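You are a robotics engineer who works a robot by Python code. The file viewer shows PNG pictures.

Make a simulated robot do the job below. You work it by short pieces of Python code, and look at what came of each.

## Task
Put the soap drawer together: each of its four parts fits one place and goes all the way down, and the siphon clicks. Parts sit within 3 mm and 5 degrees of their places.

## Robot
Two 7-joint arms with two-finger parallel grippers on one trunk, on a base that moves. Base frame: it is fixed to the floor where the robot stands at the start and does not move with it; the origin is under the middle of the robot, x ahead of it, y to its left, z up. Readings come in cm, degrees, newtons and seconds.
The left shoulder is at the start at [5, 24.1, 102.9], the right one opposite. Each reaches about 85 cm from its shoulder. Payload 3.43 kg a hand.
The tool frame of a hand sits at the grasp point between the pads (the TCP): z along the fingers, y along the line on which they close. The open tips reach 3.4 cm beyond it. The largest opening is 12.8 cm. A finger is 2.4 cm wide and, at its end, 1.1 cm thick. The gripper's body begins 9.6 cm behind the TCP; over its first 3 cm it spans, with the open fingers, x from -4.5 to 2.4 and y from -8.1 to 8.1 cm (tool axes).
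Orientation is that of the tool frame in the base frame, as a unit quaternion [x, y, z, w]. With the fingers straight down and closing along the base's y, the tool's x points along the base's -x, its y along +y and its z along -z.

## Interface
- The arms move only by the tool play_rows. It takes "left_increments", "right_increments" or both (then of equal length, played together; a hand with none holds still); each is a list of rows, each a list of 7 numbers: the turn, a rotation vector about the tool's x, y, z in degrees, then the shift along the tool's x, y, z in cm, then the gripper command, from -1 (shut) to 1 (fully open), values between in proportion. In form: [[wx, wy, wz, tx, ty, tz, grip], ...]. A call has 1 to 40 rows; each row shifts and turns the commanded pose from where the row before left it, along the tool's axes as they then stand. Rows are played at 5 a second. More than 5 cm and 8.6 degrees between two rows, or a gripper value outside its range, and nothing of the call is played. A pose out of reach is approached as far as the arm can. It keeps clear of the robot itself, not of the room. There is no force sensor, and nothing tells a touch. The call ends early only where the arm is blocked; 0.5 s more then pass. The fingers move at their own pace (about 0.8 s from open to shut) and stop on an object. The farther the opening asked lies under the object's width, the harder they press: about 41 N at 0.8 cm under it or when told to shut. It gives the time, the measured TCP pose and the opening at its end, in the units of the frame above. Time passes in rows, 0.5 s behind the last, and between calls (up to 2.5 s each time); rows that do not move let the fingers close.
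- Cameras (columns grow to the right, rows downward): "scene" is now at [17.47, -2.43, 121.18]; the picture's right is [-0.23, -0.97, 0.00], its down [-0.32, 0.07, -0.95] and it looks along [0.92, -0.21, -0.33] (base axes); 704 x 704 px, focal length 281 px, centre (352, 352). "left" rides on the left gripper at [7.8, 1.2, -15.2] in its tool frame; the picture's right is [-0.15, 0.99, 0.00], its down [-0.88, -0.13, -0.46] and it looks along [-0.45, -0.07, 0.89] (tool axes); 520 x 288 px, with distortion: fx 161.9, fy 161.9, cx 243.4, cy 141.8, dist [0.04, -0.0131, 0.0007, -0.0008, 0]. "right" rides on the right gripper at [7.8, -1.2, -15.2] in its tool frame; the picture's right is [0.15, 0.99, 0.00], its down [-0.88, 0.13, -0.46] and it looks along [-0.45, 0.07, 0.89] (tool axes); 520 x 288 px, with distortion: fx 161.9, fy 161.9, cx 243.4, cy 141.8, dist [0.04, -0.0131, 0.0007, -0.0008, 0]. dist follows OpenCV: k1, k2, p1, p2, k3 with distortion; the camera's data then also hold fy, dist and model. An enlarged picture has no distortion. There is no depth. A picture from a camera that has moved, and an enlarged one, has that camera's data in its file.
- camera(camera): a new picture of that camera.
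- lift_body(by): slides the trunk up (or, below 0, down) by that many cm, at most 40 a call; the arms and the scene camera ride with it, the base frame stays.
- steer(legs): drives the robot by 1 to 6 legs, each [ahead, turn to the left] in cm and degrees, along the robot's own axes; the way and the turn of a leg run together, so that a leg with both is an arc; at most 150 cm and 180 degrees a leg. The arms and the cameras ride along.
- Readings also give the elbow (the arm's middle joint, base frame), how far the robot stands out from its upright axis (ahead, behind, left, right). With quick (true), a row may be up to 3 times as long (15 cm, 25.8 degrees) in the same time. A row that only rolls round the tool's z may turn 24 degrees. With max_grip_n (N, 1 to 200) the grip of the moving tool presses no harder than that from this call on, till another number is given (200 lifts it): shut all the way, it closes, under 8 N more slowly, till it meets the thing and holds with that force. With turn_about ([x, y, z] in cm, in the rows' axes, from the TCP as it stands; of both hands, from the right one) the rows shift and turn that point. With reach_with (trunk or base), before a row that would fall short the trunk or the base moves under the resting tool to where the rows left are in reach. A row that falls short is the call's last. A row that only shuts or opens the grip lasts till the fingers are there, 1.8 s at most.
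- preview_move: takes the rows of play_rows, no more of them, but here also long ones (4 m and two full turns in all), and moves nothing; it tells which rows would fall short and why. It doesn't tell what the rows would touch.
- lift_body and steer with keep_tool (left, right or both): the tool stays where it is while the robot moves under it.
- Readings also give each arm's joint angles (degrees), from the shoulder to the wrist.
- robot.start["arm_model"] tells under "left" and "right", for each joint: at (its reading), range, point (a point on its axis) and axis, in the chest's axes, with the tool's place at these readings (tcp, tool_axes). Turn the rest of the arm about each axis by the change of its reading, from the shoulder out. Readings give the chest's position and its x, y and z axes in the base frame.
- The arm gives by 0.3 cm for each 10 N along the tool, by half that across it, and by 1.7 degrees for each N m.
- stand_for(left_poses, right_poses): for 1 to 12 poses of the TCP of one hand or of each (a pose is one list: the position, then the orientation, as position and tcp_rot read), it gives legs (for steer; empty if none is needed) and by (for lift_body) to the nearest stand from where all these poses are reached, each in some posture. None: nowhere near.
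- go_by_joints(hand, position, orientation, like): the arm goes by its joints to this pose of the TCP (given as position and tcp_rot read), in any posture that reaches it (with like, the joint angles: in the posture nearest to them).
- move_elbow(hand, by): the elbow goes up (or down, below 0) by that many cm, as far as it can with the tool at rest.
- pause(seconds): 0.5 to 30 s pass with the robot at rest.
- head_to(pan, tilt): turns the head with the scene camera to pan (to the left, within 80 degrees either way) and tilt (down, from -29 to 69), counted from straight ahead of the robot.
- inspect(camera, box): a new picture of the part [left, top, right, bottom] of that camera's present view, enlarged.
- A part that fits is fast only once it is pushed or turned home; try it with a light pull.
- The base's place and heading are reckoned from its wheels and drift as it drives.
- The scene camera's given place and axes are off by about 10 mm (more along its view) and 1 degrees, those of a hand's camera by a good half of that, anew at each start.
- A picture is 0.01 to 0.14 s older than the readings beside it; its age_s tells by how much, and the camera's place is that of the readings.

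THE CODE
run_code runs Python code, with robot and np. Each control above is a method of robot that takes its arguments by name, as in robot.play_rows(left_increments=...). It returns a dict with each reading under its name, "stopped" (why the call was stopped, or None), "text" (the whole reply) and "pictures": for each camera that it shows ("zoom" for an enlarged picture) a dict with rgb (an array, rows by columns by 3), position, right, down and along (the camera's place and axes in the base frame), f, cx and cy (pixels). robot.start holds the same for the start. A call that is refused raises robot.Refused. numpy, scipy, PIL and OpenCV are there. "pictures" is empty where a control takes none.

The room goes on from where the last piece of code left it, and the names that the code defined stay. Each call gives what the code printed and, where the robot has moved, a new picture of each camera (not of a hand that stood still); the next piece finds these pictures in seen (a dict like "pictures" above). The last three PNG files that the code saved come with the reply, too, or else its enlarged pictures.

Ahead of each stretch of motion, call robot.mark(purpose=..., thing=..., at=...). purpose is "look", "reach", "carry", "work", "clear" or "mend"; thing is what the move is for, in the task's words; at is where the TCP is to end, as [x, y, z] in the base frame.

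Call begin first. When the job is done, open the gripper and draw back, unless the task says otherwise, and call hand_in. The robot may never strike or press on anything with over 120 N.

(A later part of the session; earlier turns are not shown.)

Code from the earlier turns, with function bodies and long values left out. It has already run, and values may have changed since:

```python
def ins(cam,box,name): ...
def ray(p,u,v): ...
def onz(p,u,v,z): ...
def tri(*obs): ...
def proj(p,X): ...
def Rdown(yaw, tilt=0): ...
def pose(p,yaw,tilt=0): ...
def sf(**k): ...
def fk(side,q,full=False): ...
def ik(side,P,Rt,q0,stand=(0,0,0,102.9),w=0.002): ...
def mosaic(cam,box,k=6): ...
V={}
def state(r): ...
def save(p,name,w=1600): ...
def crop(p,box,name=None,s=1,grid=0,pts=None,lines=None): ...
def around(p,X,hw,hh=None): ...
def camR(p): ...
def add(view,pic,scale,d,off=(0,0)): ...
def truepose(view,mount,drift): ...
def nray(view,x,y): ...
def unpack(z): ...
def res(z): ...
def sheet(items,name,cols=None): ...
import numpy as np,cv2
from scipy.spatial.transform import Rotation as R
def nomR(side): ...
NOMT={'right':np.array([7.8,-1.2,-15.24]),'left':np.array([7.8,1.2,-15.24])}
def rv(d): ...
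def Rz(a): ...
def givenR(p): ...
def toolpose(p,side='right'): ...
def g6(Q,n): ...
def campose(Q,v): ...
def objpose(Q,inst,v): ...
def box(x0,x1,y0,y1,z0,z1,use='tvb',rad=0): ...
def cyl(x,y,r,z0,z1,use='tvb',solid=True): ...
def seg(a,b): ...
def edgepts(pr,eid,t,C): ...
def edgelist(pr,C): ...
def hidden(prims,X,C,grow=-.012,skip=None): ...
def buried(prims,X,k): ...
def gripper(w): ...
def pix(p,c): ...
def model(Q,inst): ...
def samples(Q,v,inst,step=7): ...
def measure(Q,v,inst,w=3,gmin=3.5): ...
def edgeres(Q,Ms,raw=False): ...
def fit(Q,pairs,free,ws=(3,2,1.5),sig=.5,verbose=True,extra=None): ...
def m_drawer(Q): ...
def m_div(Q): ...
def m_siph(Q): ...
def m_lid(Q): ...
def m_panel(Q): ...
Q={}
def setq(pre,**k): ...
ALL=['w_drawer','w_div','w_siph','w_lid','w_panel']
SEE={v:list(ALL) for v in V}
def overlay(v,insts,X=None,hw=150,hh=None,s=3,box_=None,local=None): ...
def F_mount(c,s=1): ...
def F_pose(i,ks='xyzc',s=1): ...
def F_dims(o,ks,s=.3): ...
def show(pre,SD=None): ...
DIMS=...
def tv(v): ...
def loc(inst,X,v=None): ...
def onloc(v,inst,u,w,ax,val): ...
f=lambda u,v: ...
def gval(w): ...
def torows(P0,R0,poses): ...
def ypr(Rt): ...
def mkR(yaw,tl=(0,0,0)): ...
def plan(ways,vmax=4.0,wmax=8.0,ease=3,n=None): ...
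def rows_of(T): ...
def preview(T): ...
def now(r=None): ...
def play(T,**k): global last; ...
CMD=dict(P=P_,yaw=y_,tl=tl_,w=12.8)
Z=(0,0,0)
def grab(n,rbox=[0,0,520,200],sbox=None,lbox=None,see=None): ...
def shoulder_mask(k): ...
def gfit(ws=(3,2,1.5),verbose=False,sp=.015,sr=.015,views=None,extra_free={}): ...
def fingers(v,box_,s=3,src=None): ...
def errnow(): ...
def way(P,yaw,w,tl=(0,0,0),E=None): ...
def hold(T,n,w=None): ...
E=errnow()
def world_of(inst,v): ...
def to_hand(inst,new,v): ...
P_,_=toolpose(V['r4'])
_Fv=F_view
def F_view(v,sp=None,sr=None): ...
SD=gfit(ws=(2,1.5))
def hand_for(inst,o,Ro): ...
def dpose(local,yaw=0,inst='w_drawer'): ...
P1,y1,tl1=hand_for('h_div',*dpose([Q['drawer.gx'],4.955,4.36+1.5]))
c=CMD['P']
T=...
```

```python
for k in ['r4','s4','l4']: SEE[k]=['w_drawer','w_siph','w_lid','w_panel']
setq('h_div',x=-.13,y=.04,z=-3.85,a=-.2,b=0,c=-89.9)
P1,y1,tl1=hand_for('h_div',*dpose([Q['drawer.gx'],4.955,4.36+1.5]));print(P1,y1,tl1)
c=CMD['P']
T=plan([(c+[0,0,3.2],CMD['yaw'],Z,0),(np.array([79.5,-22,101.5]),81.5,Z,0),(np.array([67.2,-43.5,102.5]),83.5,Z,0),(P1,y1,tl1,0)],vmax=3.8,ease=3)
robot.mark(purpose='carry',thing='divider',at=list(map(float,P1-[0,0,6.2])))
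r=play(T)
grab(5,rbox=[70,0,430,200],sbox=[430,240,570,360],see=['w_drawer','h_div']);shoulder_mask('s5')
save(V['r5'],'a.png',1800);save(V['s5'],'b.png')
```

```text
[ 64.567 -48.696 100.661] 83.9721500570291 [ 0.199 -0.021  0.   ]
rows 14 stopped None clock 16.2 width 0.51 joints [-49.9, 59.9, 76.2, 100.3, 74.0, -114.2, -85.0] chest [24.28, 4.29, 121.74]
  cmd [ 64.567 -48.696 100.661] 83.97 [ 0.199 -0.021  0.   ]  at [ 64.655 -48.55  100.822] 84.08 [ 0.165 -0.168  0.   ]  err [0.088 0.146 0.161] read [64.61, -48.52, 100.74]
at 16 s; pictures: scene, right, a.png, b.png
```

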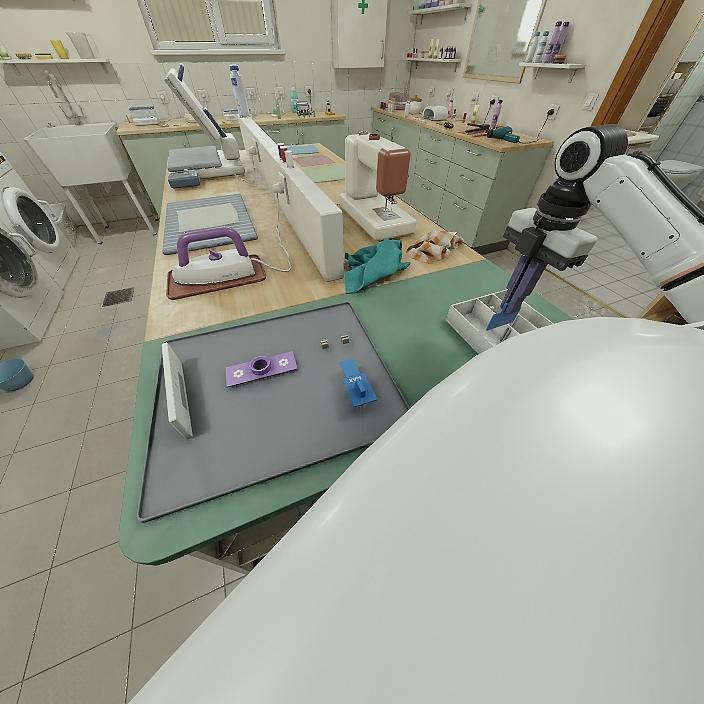

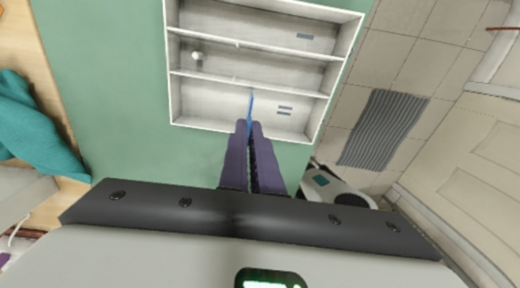

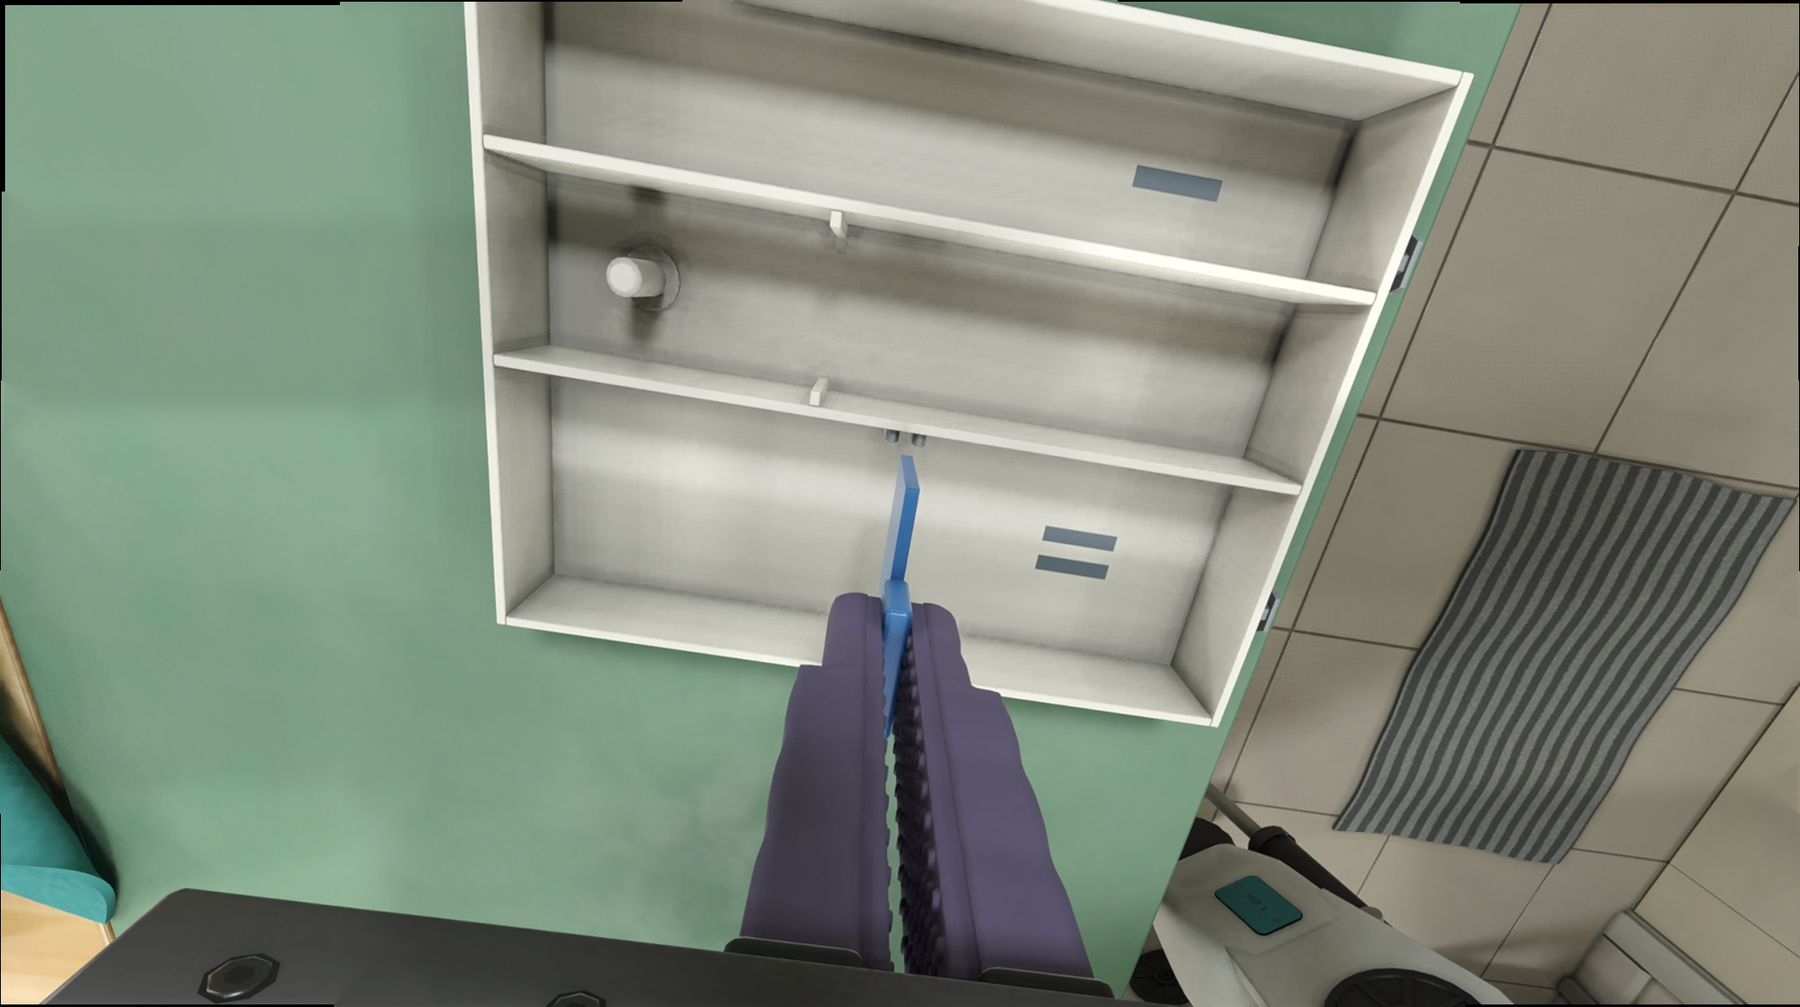

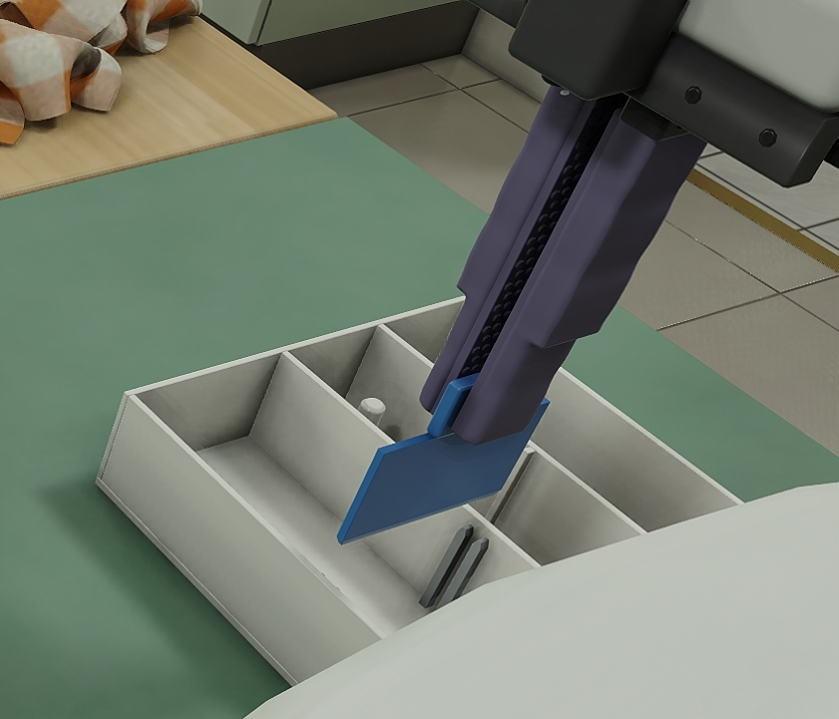

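```python
for k in ['r5','s5']:
    fit(Q,[(k,'w_drawer')],F_view(k,.15,.15),ws=(10,6,3,1.5));show('e_'+k)
SD=fit(Q,[('r5','h_div'),('s5','h_div')],{**F_pose('h_div','xyz',.15),**F_pose('h_div','abc',.2)},ws=(5,3,2,1.5));show('h_div',SD)
def rel(inst,v,local=(0,0,0),base='w_drawer'):
    o,Ro=objpose(Q,inst,v);ob,Rb=objpose(Q,base,v);Rl=Rb.T@Ro
    c=np.degrees(np.arctan2(Rl[1,0],Rl[0,0]))
    return (o+Ro@np.array(local,float)-ob)@Rb,round(c,2),np.degrees(np.cross([0,0,1],Rl[:,2]))
print(rel('h_div','r5'),rel('h_div','r5',(0,0,-4.37)))
sheet([overlay('r5',['h_div','w_drawer'],hw=90,hh=170,s=3.5,local=[0,-2.5,-2]),overlay('s5',['h_div','w_drawer'],hw=150,hh=150,s=4,local=[0,0,-3])],'a.png')
```

```text
r5/w_drawer n428 0.26
e_r5 x=-0.004 y=0.035 z=-0.067 a=-0.014 b=-0.006 c=0.100
s5/w_drawer n253 0.10
e_s5 x=-0.039 y=-0.015 z=0.016 a=0.030 b=-0.031 c=-0.003
r5/h_div n40 0.26; s5/h_div n76 0.13
h_div x=-0.061(0.01) y=0.047(0.00) z=-3.771(0.01) a=-0.247(0.16) b=-0.001(0.09) c=-90.154(0.06)
(array([12.019,  5.204,  6.03 ]), np.float64(-0.04), array([-0.079, -0.158,  0.   ])) (array([12.031,  5.198,  1.66 ]), np.float64(-0.04), array([-0.079, -0.158,  0.   ]))
at 16 s; pictures: a.png
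```

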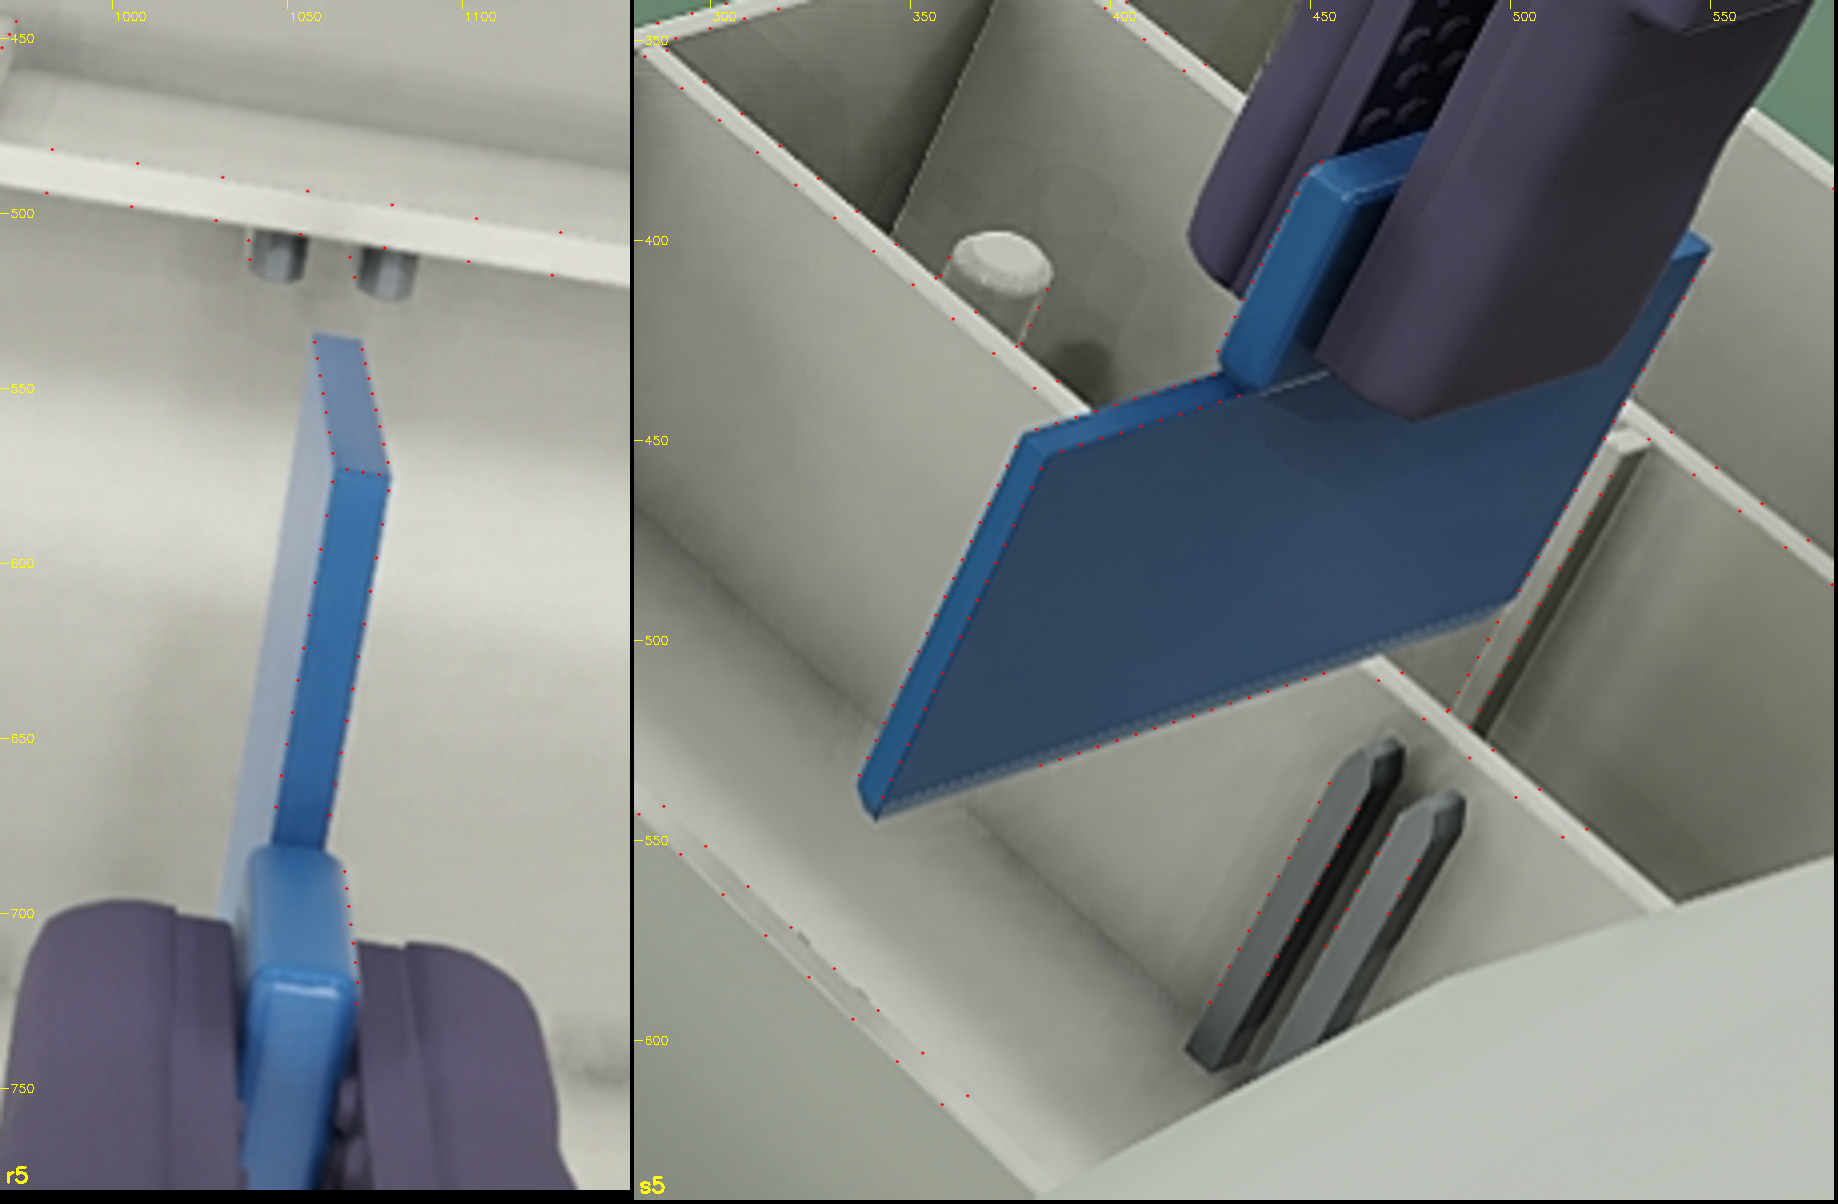

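```python
SD=gfit(ws=(2,1.5),views=[v for v in V if v[1:] in('0','1','2','3','5')])
for pre in ['m_scene','m_right','h_div','w_drawer','drawer','div']: show(pre,SD)
print(rel('h_div','r5'),rel('h_div','r5',(0,0,-4.37)))
def correct(inst,v,target,local=(0,0,0),yaw=0,base='w_drawer',tilt=True):
    """commanded way that moves the held part's local point to target (drawer frame), from what view v shows"""
    o,Ro=objpose(Q,inst,v);ob,Rb=objpose(Q,base,v)
    Rn=Rb@Rz(yaw);dR=Rn@Ro.T
    if not tilt: dR=Rz(np.degrees(np.arctan2(dR[1,0],dR[0,0])))
    X=o+Ro@np.array(local,float);Xn=ob+Rb@np.array(target,float)
    P,_=toolpose(V['r'+v[1:]]);P=P+g6(Q,'e_r'+v[1:])[:3]
    Pn=Xn+dR@(P-X)
    y,tl=ypr(R.from_matrix(dR)*mkR(CMD['yaw'],CMD['tl']));y=CMD['yaw']+(y-CMD['yaw']+180)%360-180
    return CMD['P']+Pn-P,y,tl
ymid=(Q['drawer.y1']+Q['drawer.t']/2+Q['drawer.W']/2-Q['drawer.t'])/2;print(ymid)
w=correct('h_div','r5',[Q['drawer.gx'],ymid,.25],local=(0,0,-Q['div.H']));print(w,CMD)
T=plan([(*w,0)],vmax=.6,ease=1);print(T[:,:4])
r=play(T)
grab(6,rbox=[150,0,375,160],sbox=[430,250,547,367],see=['w_drawer','h_div']);shoulder_mask('s6')
def refit(n,inst,base='w_drawer',ks='xyzabc',sp=.05,sr=.1,ws=(8,5,3,1.5)):
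    vs=[c+str(n) for c in 'rs' if c+str(n) in V]
    for k in vs: fit(Q,[(k,base)],F_view(k,.15,.15),ws=ws);show('e_'+k)
    if inst:
        fit(Q,[(k,inst) for k in vs],{**F_pose(inst,[k for k in ks if k in 'xyz'],sp),**F_pose(inst,[k for k in ks if k in 'abc'],sr)},ws=(3,2,1.5));show(inst)
refit(6,'h_div');print(rel('h_div','r6'),rel('h_div','r6',(0,0,-4.37)))
sheet([overlay('r6',['h_div','w_drawer'],hw=90,hh=130,s=3.5,local=[0,-2.5,-2]),overlay('s6',['h_div','w_drawer'],hw=130,hh=115,s=4,local=[0,0,-3])],'a.png')
```

```text
m_scene x=0.273(0.08) y=-0.225(0.13) z=1.056(0.10) a=0.722(0.02) b=0.119(0.05) c=0.142(0.04)
m_right x=-0.381(0.06) y=0.150(0.06) z=0.307(0.15) a=0.252(0.05) b=-0.337(0.05) c=-0.325(0.07)
h_div x=-0.084(0.07) y=0.000(0.06) z=-3.711(0.15) a=-0.277(0.20) b=0.001(0.11) c=-90.046(0.11)
w_drawer x=52.131(0.07) y=-52.558(0.09) z=91.007(0.15) c=-5.900(0.06)
drawer L=23.963(0.03) W=17.981(0.02) H=5.000 t=0.286(0.00) y1=1.050(0.00) y2=-4.052(0.01) gx=11.969(0.02) gg=0.394(0.01) gw=0.391(0.00) gd=0.420(0.01) gz=-0.400 rx=14.736(0.02) rw=0.289(0.01) rd=0.377(0.01) rz=-0.137(0.02) px=20.471(0.02) py=-1.508(0.01) pr=0.500(0.00) pz=-1.270 k1=0.688(0.01) k0=0.374(0.01) kc=0.054(0.01) ky=5.003(0.01) kw=1.366(0.01) kb=-4.536(0.02) kz=-0.350 kn=0.600
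div t=0.314(0.00) W=7.365(0.01) H=4.385(0.01) ht=0.561(0.01) hw=3.157(0.01) hh=2.204(0.01)
(array([12.024,  5.206,  6.033]), np.float64(0.0), array([-0.126, -0.165,  0.   ])) (array([12.037,  5.196,  1.663]), np.float64(0.0), array([-0.126, -0.165,  0.   ]))
4.9485987813679895
(array([ 64.496, -48.955,  99.264]), np.float64(83.96897894178267), array([0.341, 0.13 , 0.   ])) {'P': array([ 64.567, -48.696, 100.661]), 'yaw': np.float64(83.9721500570291), 'tl': array([ 0.199, -0.021,  0.   ]), 'w': np.float64(0.0)}
[[ 64.555 -48.739 100.428  83.972]
 [ 64.532 -48.826  99.962  83.971]
 [ 64.508 -48.912  99.497  83.97 ]
 [ 64.496 -48.955  99.264  83.969]]
rows 4 stopped None clock 17.4 width 0.51 joints [-50.0, 58.8, 74.5, 99.9, 73.1, -112.2, -85.9] chest [24.27, 4.29, 121.74]
  cmd [ 64.496 -48.955  99.264] 83.97 [0.341 0.13  0.   ]  at [ 64.584 -49.009  99.292] 84.04 [ 0.093 -0.069  0.   ]  err [ 0.088 -0.054  0.028] read [64.56, -48.86, 99.33]
r6/w_drawer n292 0.14
e_r6 x=-0.124 y=-0.104 z=0.038 a=0.007 b=-0.073 c=0.056
s6/w_drawer n232 0.12
e_s6 x=-0.020 y=-0.016 z=0.006 a=0.004 b=-0.011 c=0.009
r6/h_div n41 0.16; s6/h_div n48 0.34
h_div x=-0.087 y=0.013 z=-3.686 a=-0.055 b=0.028 c=-89.764
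(array([11.916,  4.618,  4.637]), np.float64(0.24), array([ 0.06 , -0.103,  0.   ])) (array([11.924,  4.622,  0.267]), np.float64(0.24), array([ 0.06 , -0.103,  0.   ]))
at 17 s; pictures: scene, right, a.png
```

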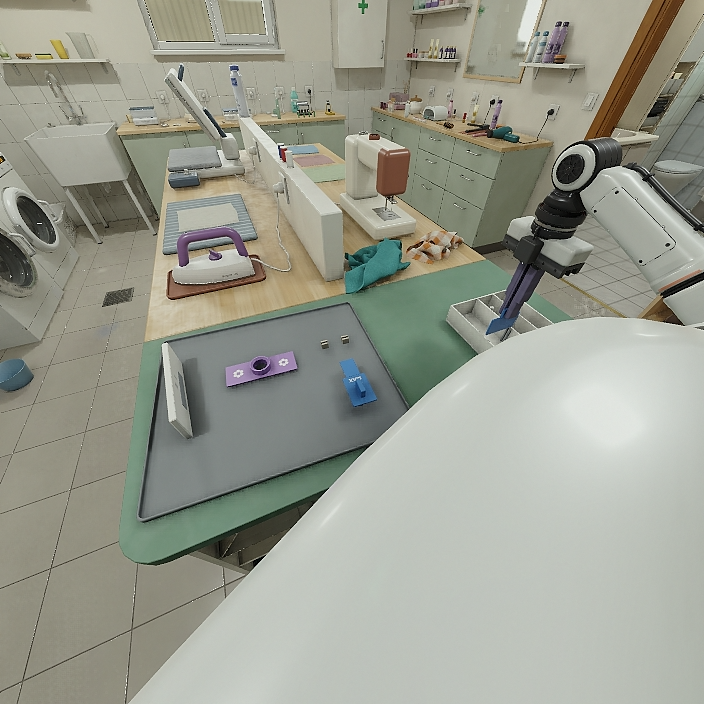

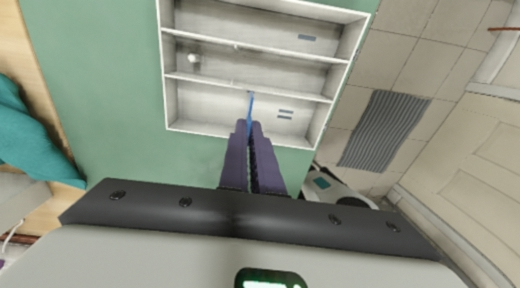

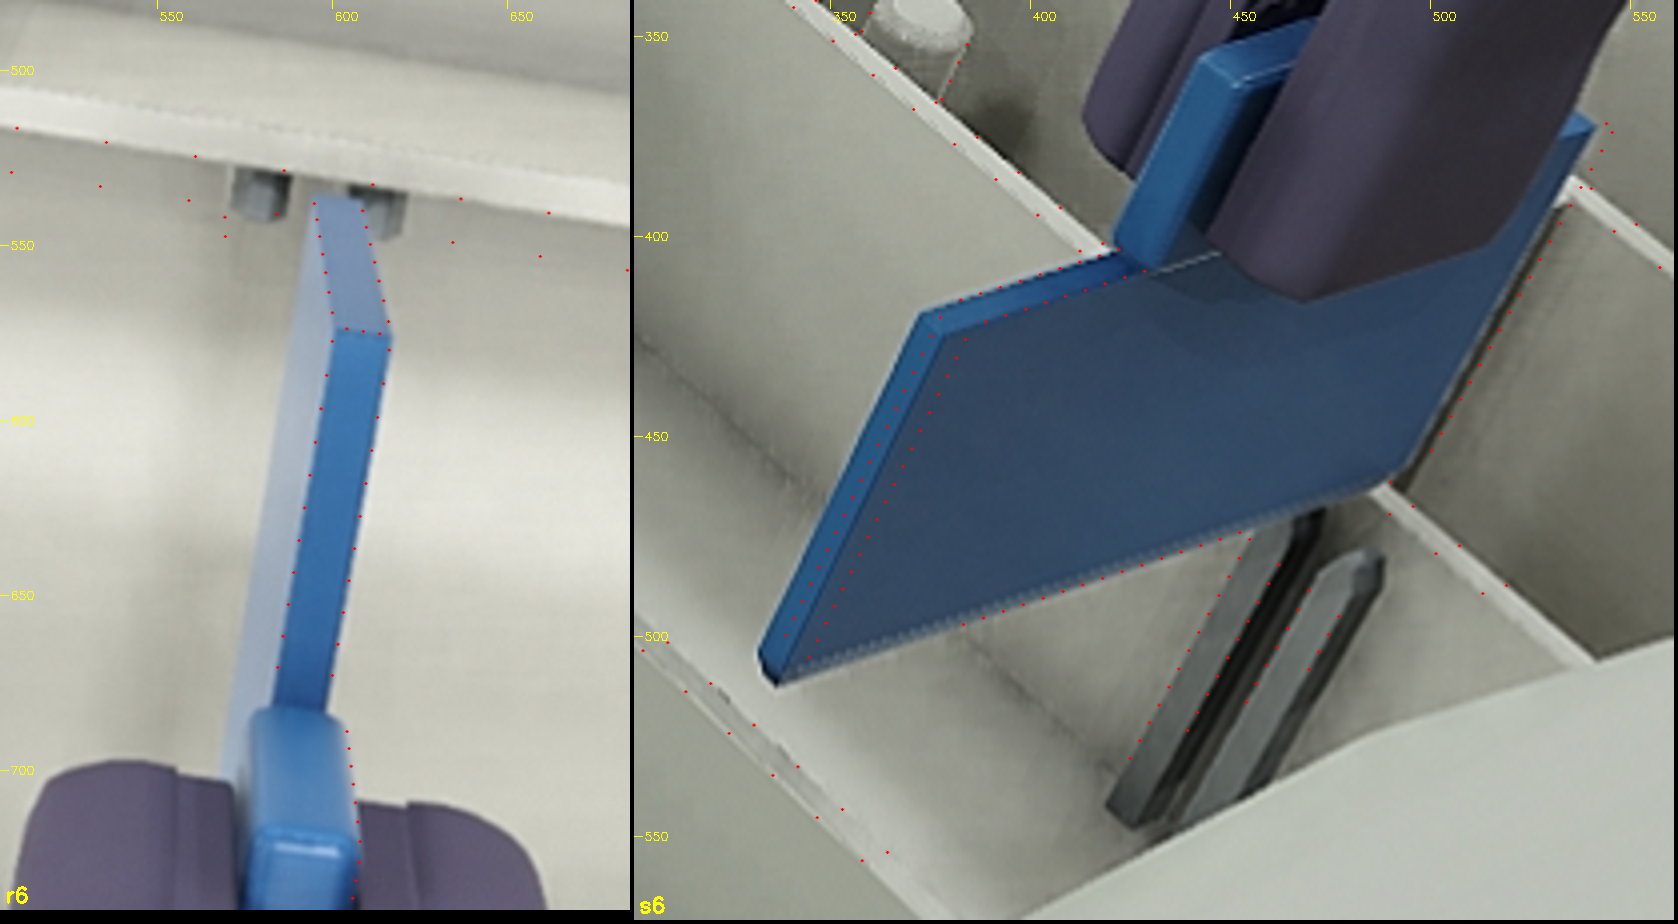

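```python
def coarse(v,insts,rng=.4,stp=.04,zs=(-.15,0,.15),target=None):
    """grid search of a world shift of the camera (or of the instance `target`) for the best edge score"""
    p=V[v]
    if '_g' not in p:
        f=cv2.GaussianBlur(p['rgb'].astype(np.float32),(0,0),1.0)
        p['_g']=(cv2.Sobel(f,-1,1,0)/8,cv2.Sobel(f,-1,0,1)/8)
    pos,Rc=campose(Q,v);Xs=[];Ns=[]
    for inst in insts:
        o,Ro=objpose(Q,inst,v);pr=model(Q,inst)
        for s in samples(Q,v,inst):
            Xs.append(edgepts(pr[s['k']],s['e'],s['t'],(pos-o)@Ro)@Ro.T+o);Ns.append(np.c_[-s['d'][:,1],s['d'][:,0]])
    X=np.vstack(Xs);N=np.vstack(Ns);H,W=p['rgb'].shape[:2];best=[]
    g=np.arange(-rng,rng+1e-6,stp)
    for dz in zs:
        for dx in g:
            for dy in g:
                u=pix(p,(X-pos-[dx,dy,dz])@Rc);iu=np.clip(u[:,0].astype(int),0,W-1);iv=np.clip(u[:,1].astype(int),0,H-1)
                gg=p['_g'][0][iv,iu]*N[:,:1]+p['_g'][1][iv,iu]*N[:,1:]
                best.append((np.minimum(np.sqrt((gg**2).mean(1)),8).mean(),dx,dy,dz))
    best.sort(reverse=True);b=np.array(best[0]);print('coarse',v,b)
    if target is None:
        for k,d in zip('xyz',b[1:]): Q['e_%s.%s'%(v,k)]=Q.get('e_%s.%s'%(v,k),0)+d
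    else:
        d=-b[1:]
        if target[0]=='h': d=d@(toolpose(V['r'+v[1:]])[1]@np.diag([-1.,1,-1]))
        for k,x in zip('xyz',d): Q[target+'.'+k]+=x
def refit(n,inst,base='w_drawer',ks='xyzabc',sp=.05,sr=.1,ws=(4,2,1.5)):
    base=[base] if isinstance(base,str) else base
    vs=[c+str(n) for c in 'rsl' if c+str(n) in V]
    for k in vs:
        setq('e_'+k,x=0,y=0,z=0,a=0,b=0,c=0);coarse(k,base)
        fit(Q,[(k,b) for b in base],F_view(k,.12,.12),ws=ws);show('e_'+k)
    if inst:
        fit(Q,[(k,inst) for k in vs],{**F_pose(inst,[k for k in ks if k in 'xyz'],sp),**F_pose(inst,[k for k in ks if k in 'abc'],sr)},ws=(3,2,1.5));show(inst)
setq('h_div',x=-.084,y=0,z=-3.711,a=-.277,b=0,c=-90.046)
refit(6,'h_div');print(rel('h_div','r6'),rel('h_div','r6',(0,0,-4.37)))
sheet([overlay('r6',['h_div','w_drawer'],hw=90,hh=100,s=3,local=[0,-3,-2]),overlay('s6',['h_div','w_drawer'],hw=130,hh=100,s=3,local=[0,0,-3])],'a.png')
```

```text
coarse r6 [ 7.459 -0.08   0.16   0.   ]
r6/w_drawer n422 0.18
e_r6 x=-0.094 y=0.159 z=0.037 a=0.043 b=-0.070 c=0.063
coarse s6 [ 7.668  0.12  -0.2   -0.15 ]
s6/w_drawer n233 0.11
e_s6 x=-0.018 y=-0.016 z=0.007 a=0.004 b=-0.010 c=0.008
r6/h_div n39 0.16; s6/h_div n67 0.23
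h_div x=-0.087 y=0.003 z=-3.708 a=-0.324 b=0.003 c=-90.008
(array([11.926,  4.894,  4.62 ]), np.float64(-0.0), array([-0.175, -0.122,  0.   ])) (array([11.936,  4.881,  0.251]), np.float64(-0.0), array([-0.175, -0.122,  0.   ]))
at 17 s; pictures: a.png
```

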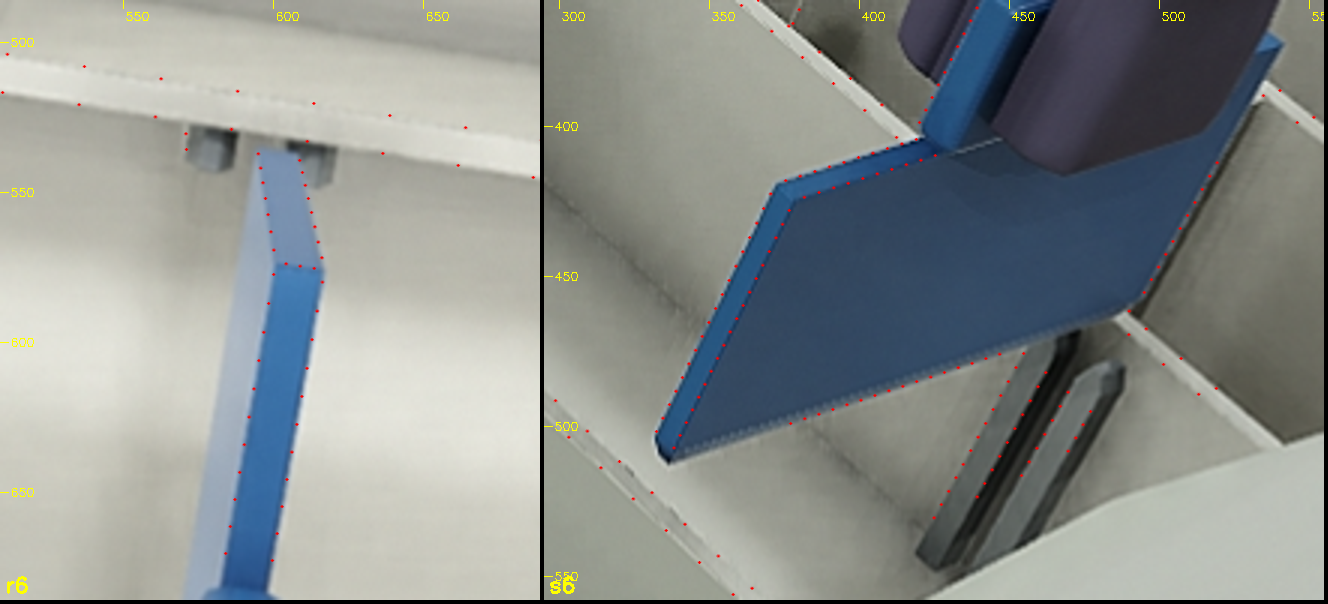

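```python
w=correct('h_div','r6',[Q['drawer.gx'],ymid,-1.15],local=(0,0,-Q['div.H']),tilt=False);print(w)
T=plan([(*w,0)],vmax=.45,ease=1)
T[:,:2]=w[0][:2]
r=play(T)
grab(7,rbox=[150,0,375,160],sbox=[430,250,547,367],see=['w_drawer','h_div']);shoulder_mask('s7')
refit(7,'h_div');print(rel('h_div','r7'),rel('h_div','r7',(0,0,-4.37)))
sheet([overlay('r7',['h_div','w_drawer'],hw=90,hh=100,s=3,local=[0,-3,-2]),overlay('s7',['h_div','w_drawer'],hw=130,hh=100,s=3,local=[0,0,-3])],'a.png')
```

```text
(array([ 64.537, -48.891,  97.879]), np.float64(83.9711735175731), array([0.341, 0.13 , 0.   ]))
rows 5 stopped None clock 18.7 width 0.51 joints [-49.9, 58.0, 72.4, 99.9, 72.4, -110.0, -86.1] chest [24.27, 4.28, 121.74]
  cmd [ 64.537 -48.891  97.879] 83.97 [0.341 0.13  0.   ]  at [ 64.773 -48.823  97.981] 84.06 [ 0.155 -0.148  0.   ]  err [0.236 0.069 0.102] read [64.7, -48.87, 98.09]
coarse r7 [ 7.278 -0.2   -0.     0.   ]
r7/w_drawer n414 0.19
e_r7 x=-0.199 y=0.000 z=-0.043 a=-0.035 b=0.023 c=0.041
coarse s7 [ 7.607  0.12  -0.2   -0.15 ]
s7/w_drawer n221 0.14
e_s7 x=-0.026 y=-0.003 z=0.008 a=0.005 b=-0.015 c=0.006
r7/h_div n38 0.14; s7/h_div n64 0.23
h_div x=-0.085 y=-0.000 z=-3.715 a=-0.427 b=-0.042 c=-90.079
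(array([11.99 ,  4.908,  3.211]), np.float64(-0.08), array([-0.294, -0.153,  0.   ])) (array([12.001,  4.886, -1.158]), np.float64(-0.08), array([-0.294, -0.153,  0.   ]))
at 19 s; pictures: scene, right, a.png
```

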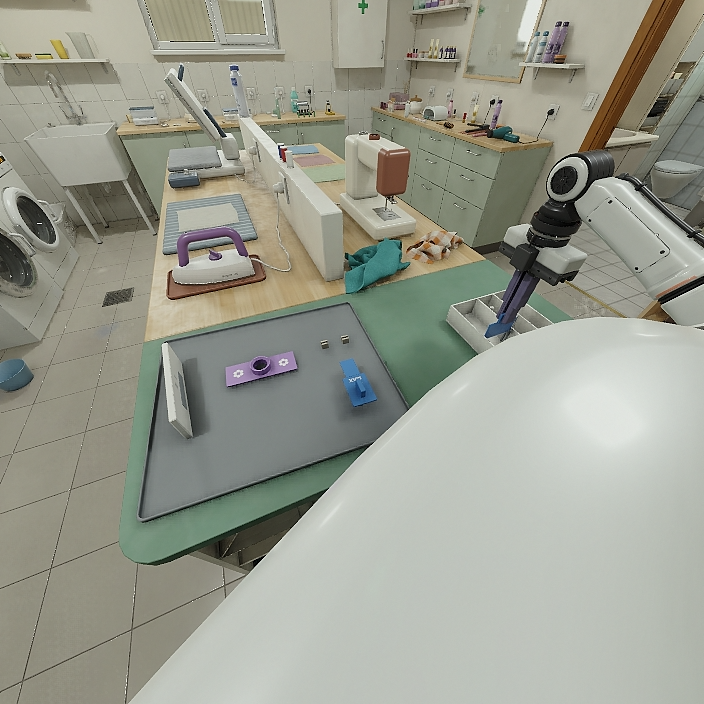

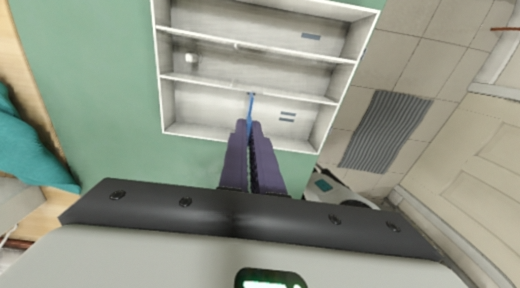

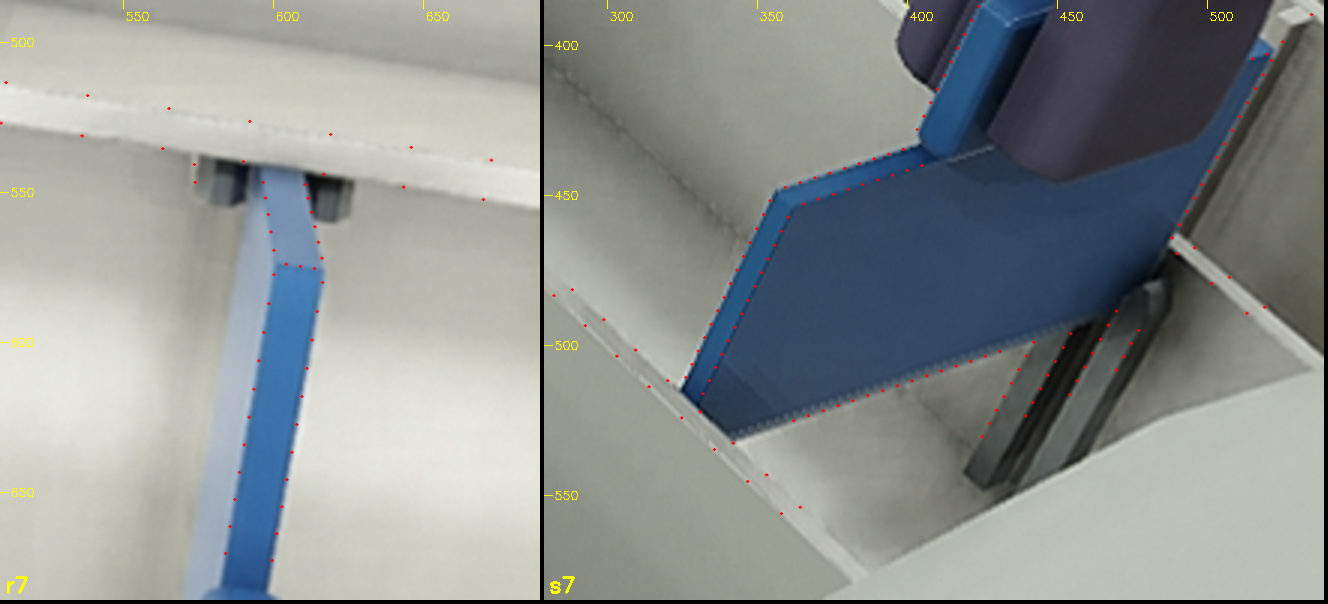

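```python
w=correct('h_div','r7',[Q['drawer.gx']+.01,ymid-.01,-4.87],local=(0,0,-Q['div.H']),tilt=False);print(w)
T=plan([(*w,0)],vmax=.7,ease=2)
r=play(T)
grab(8,rbox=[150,0,375,160],sbox=[430,250,547,367],see=['w_drawer','h_div']);shoulder_mask('s8')
refit(8,'h_div');print(rel('h_div','r8'),rel('h_div','r8',(0,0,-4.37)))
sheet([overlay('r8',['h_div','w_drawer'],hw=90,hh=100,s=3,local=[0,-3,-2]),overlay('s8',['h_div','w_drawer'],hw=130,hh=100,s=3,local=[0,0,-2])],'a.png')
```

```text
(array([ 64.52 , -48.837,  94.183]), np.float64(84.05283553677839), array([0.341, 0.131, 0.   ]))
rows 8 stopped None clock 20.5 width 0.51 joints [-49.4, 56.5, 66.9, 99.2, 70.9, -105.1, -86.5] chest [24.35, 4.31, 121.74]
  cmd [ 64.52  -48.837  94.183] 84.05 [0.341 0.131 0.   ]  at [ 64.879 -48.577  94.561] 84.08 [0.291 0.157 0.   ]  err [0.359 0.26  0.378] read [64.69, -48.73, 94.53]
coarse r8 [ 6.898 -0.24  -0.2    0.   ]
r8/w_drawer n273 0.25
e_r8 x=-0.244 y=-0.173 z=-0.043 a=-0.016 b=0.055 c=-0.011
coarse s8 [ 7.5   0.12 -0.28 -0.15]
s8/w_drawer n185 0.13
e_s8 x=0.006 y=-0.090 z=0.011 a=0.016 b=-0.025 c=-0.020
r8/h_div n32 0.16; s8/h_div n22 0.21
h_div x=-0.075 y=-0.000 z=-3.707 a=-0.350 b=-0.055 c=-90.135
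(array([12.019,  5.009, -0.198]), np.float64(-0.17), array([-0.099,  0.185,  0.   ])) (array([12.005,  5.002, -4.568]), np.float64(-0.17), array([-0.099,  0.185,  0.   ]))
at 21 s; pictures: scene, right, a.png
```

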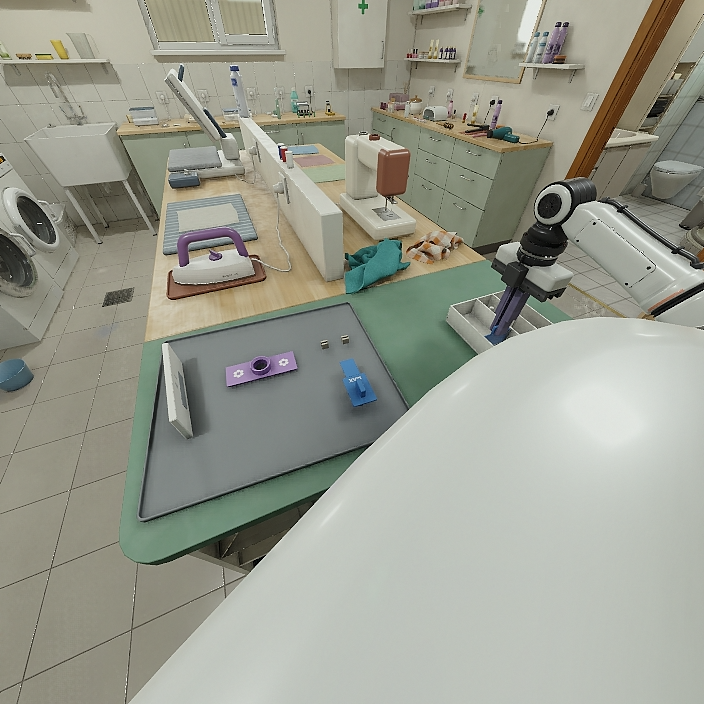

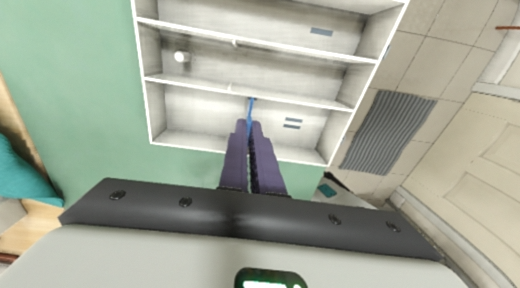

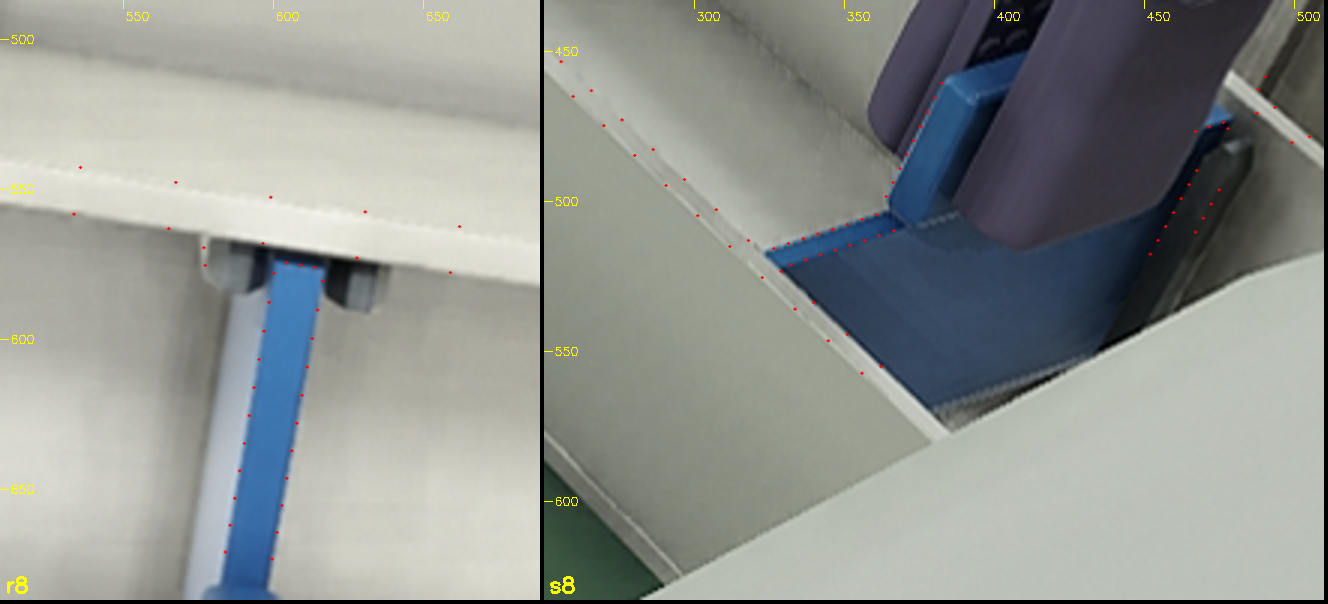

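```python
c=CMD['P'].copy();y0=CMD['yaw'];t0=CMD['tl'].copy()
def seq(*parts):
    """chain several plans; each part is a function of nothing that plans from CMD"""
    keep={k:(v.copy() if hasattr(v,'copy') else v) for k,v in CMD.items()};out=[]
    for f in parts:
        T=f();out.append(T);t=T[-1];CMD.update(P=t[:3].copy(),yaw=t[3],tl=t[4:7].copy(),w=t[7])
    CMD.update(keep);return np.vstack(out)
def grip_row(w,dP=(0,0,0)): return np.array([[*(CMD['P']+dP),CMD['yaw'],*CMD['tl'],w]])
show('w_siph')
T1=seq(lambda:grip_row(2.6),lambda:plan([(c+[0,0,4.2],y0,t0,3),(np.array([65,-42,102.5]),100,Z,3.3),(np.array([65.5,-21,103]),155,Z,3.8),(np.array([65.55,-14.1,100.5]),171.1,Z,3.8)],vmax=3.8,ease=2))
print(T1[:,[0,1,2,3,7]]);preview(T1)
```

```text
w_siph x=65.632 y=-14.065 z=90.130 c=-8.857 a=-0.006 b=0.837
[[ 64.52  -48.837  94.183  84.053   2.6  ]
 [ 64.52  -48.837  95.38   84.053   2.718]
 [ 64.52  -48.837  97.776  84.053   2.948]
 [ 64.667 -47.038 100.629  88.175   3.151]
 [ 64.899 -43.85  102.12   95.58    3.248]
 [ 65.048 -40.73  102.565 103.144   3.342]
 [ 65.15  -37.775 102.699 110.707   3.441]
 [ 65.238 -34.921 102.803 118.271   3.536]
 [ 65.312 -32.119 102.882 125.834   3.623]
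 [ 65.375 -29.325 102.938 133.398   3.696]
 [ 65.427 -26.496 102.975 140.961   3.754]
 [ 65.47  -23.587 102.995 148.525   3.789]
 [ 65.505 -20.554 102.98  156.088   3.8  ]
 [ 65.532 -17.353 102.024 163.652   3.8  ]
 [ 65.545 -15.188 101.001 168.621   3.8  ]
 [ 65.55  -14.1   100.5   171.1     3.8  ]]
16 every row is in reach
at 21 s; pictures: scene
```

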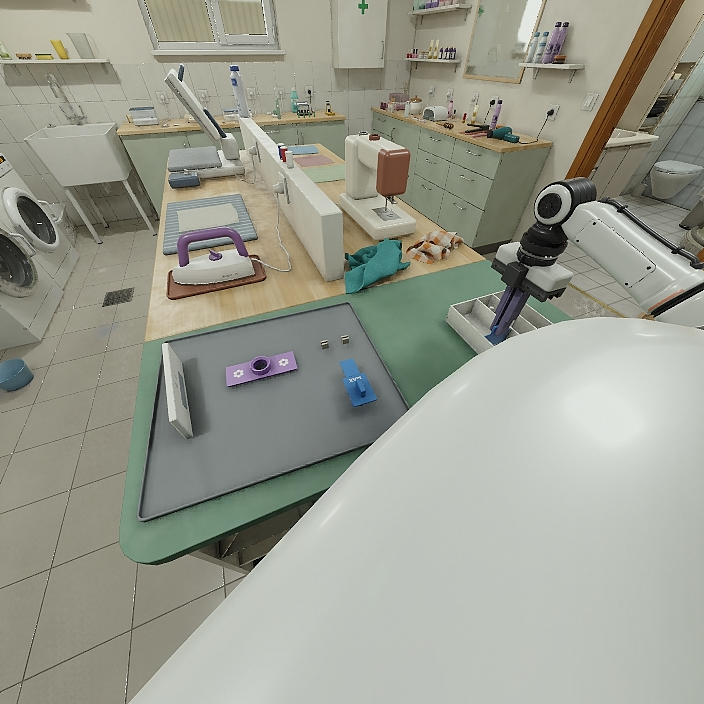

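```python
robot.mark(purpose='clear',thing='divider',at=list(map(float,c+[0,0,4.2])))
r=play(seq(lambda:grip_row(2.6),lambda:plan([(c+[0,0,4.2],y0,t0,3)],vmax=2.5,ease=1)))
grab(9,rbox=[150,0,375,160],sbox=[430,250,547,367],see=['w_drawer']);shoulder_mask('s9')
robot.mark(purpose='reach',thing='siphon',at=[65.6,-14.07,93.8])
T=plan([(np.array([64.9,-42,102]),100,Z,3.3),(np.array([65.5,-21,103]),155,Z,3.8),(np.array([65.55,-14.1,100.5]),171.1,Z,3.8)],vmax=3.8,ease=2)
r=play(T)
grab(10,rbox=[100,0,460,200],sbox=[140,270,570,450],lbox=[80,30,250,170],see=['w_siph','w_lid','w_panel']);shoulder_mask('s10')
save(V['r10'],'a.png',1500);save(V['r9'],'b.png',1000)
```

```text
rows 4 stopped None clock 22.2 width 3.01 joints [-49.0, 58.4, 72.5, 99.8, 72.5, -111.4, -85.9] chest [24.4, 4.26, 121.72]
  cmd [ 64.52  -48.837  98.383] 84.05 [0.341 0.131 0.   ]  at [ 64.581 -48.657  98.411] 84.01 [0.365 0.036 0.   ]  err [0.061 0.18  0.028] read [64.66, -48.75, 98.38]
rows 14 stopped None clock 25.4 width 3.77 joints [-50.4, 104.1, 51.8, 131.3, 97.3, -84.5, -99.1] chest [24.33, 4.25, 121.87]
  cmd [ 65.55 -14.1  100.5 ] 171.1 [0. 0. 0.]  at [ 65.69  -13.979 100.485] 170.83 [0.051 0.181 0.   ]  err [ 0.14   0.121 -0.015] read [65.73, -13.97, 100.55]
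at 25 s; pictures: scene, right, a.png, b.png
```

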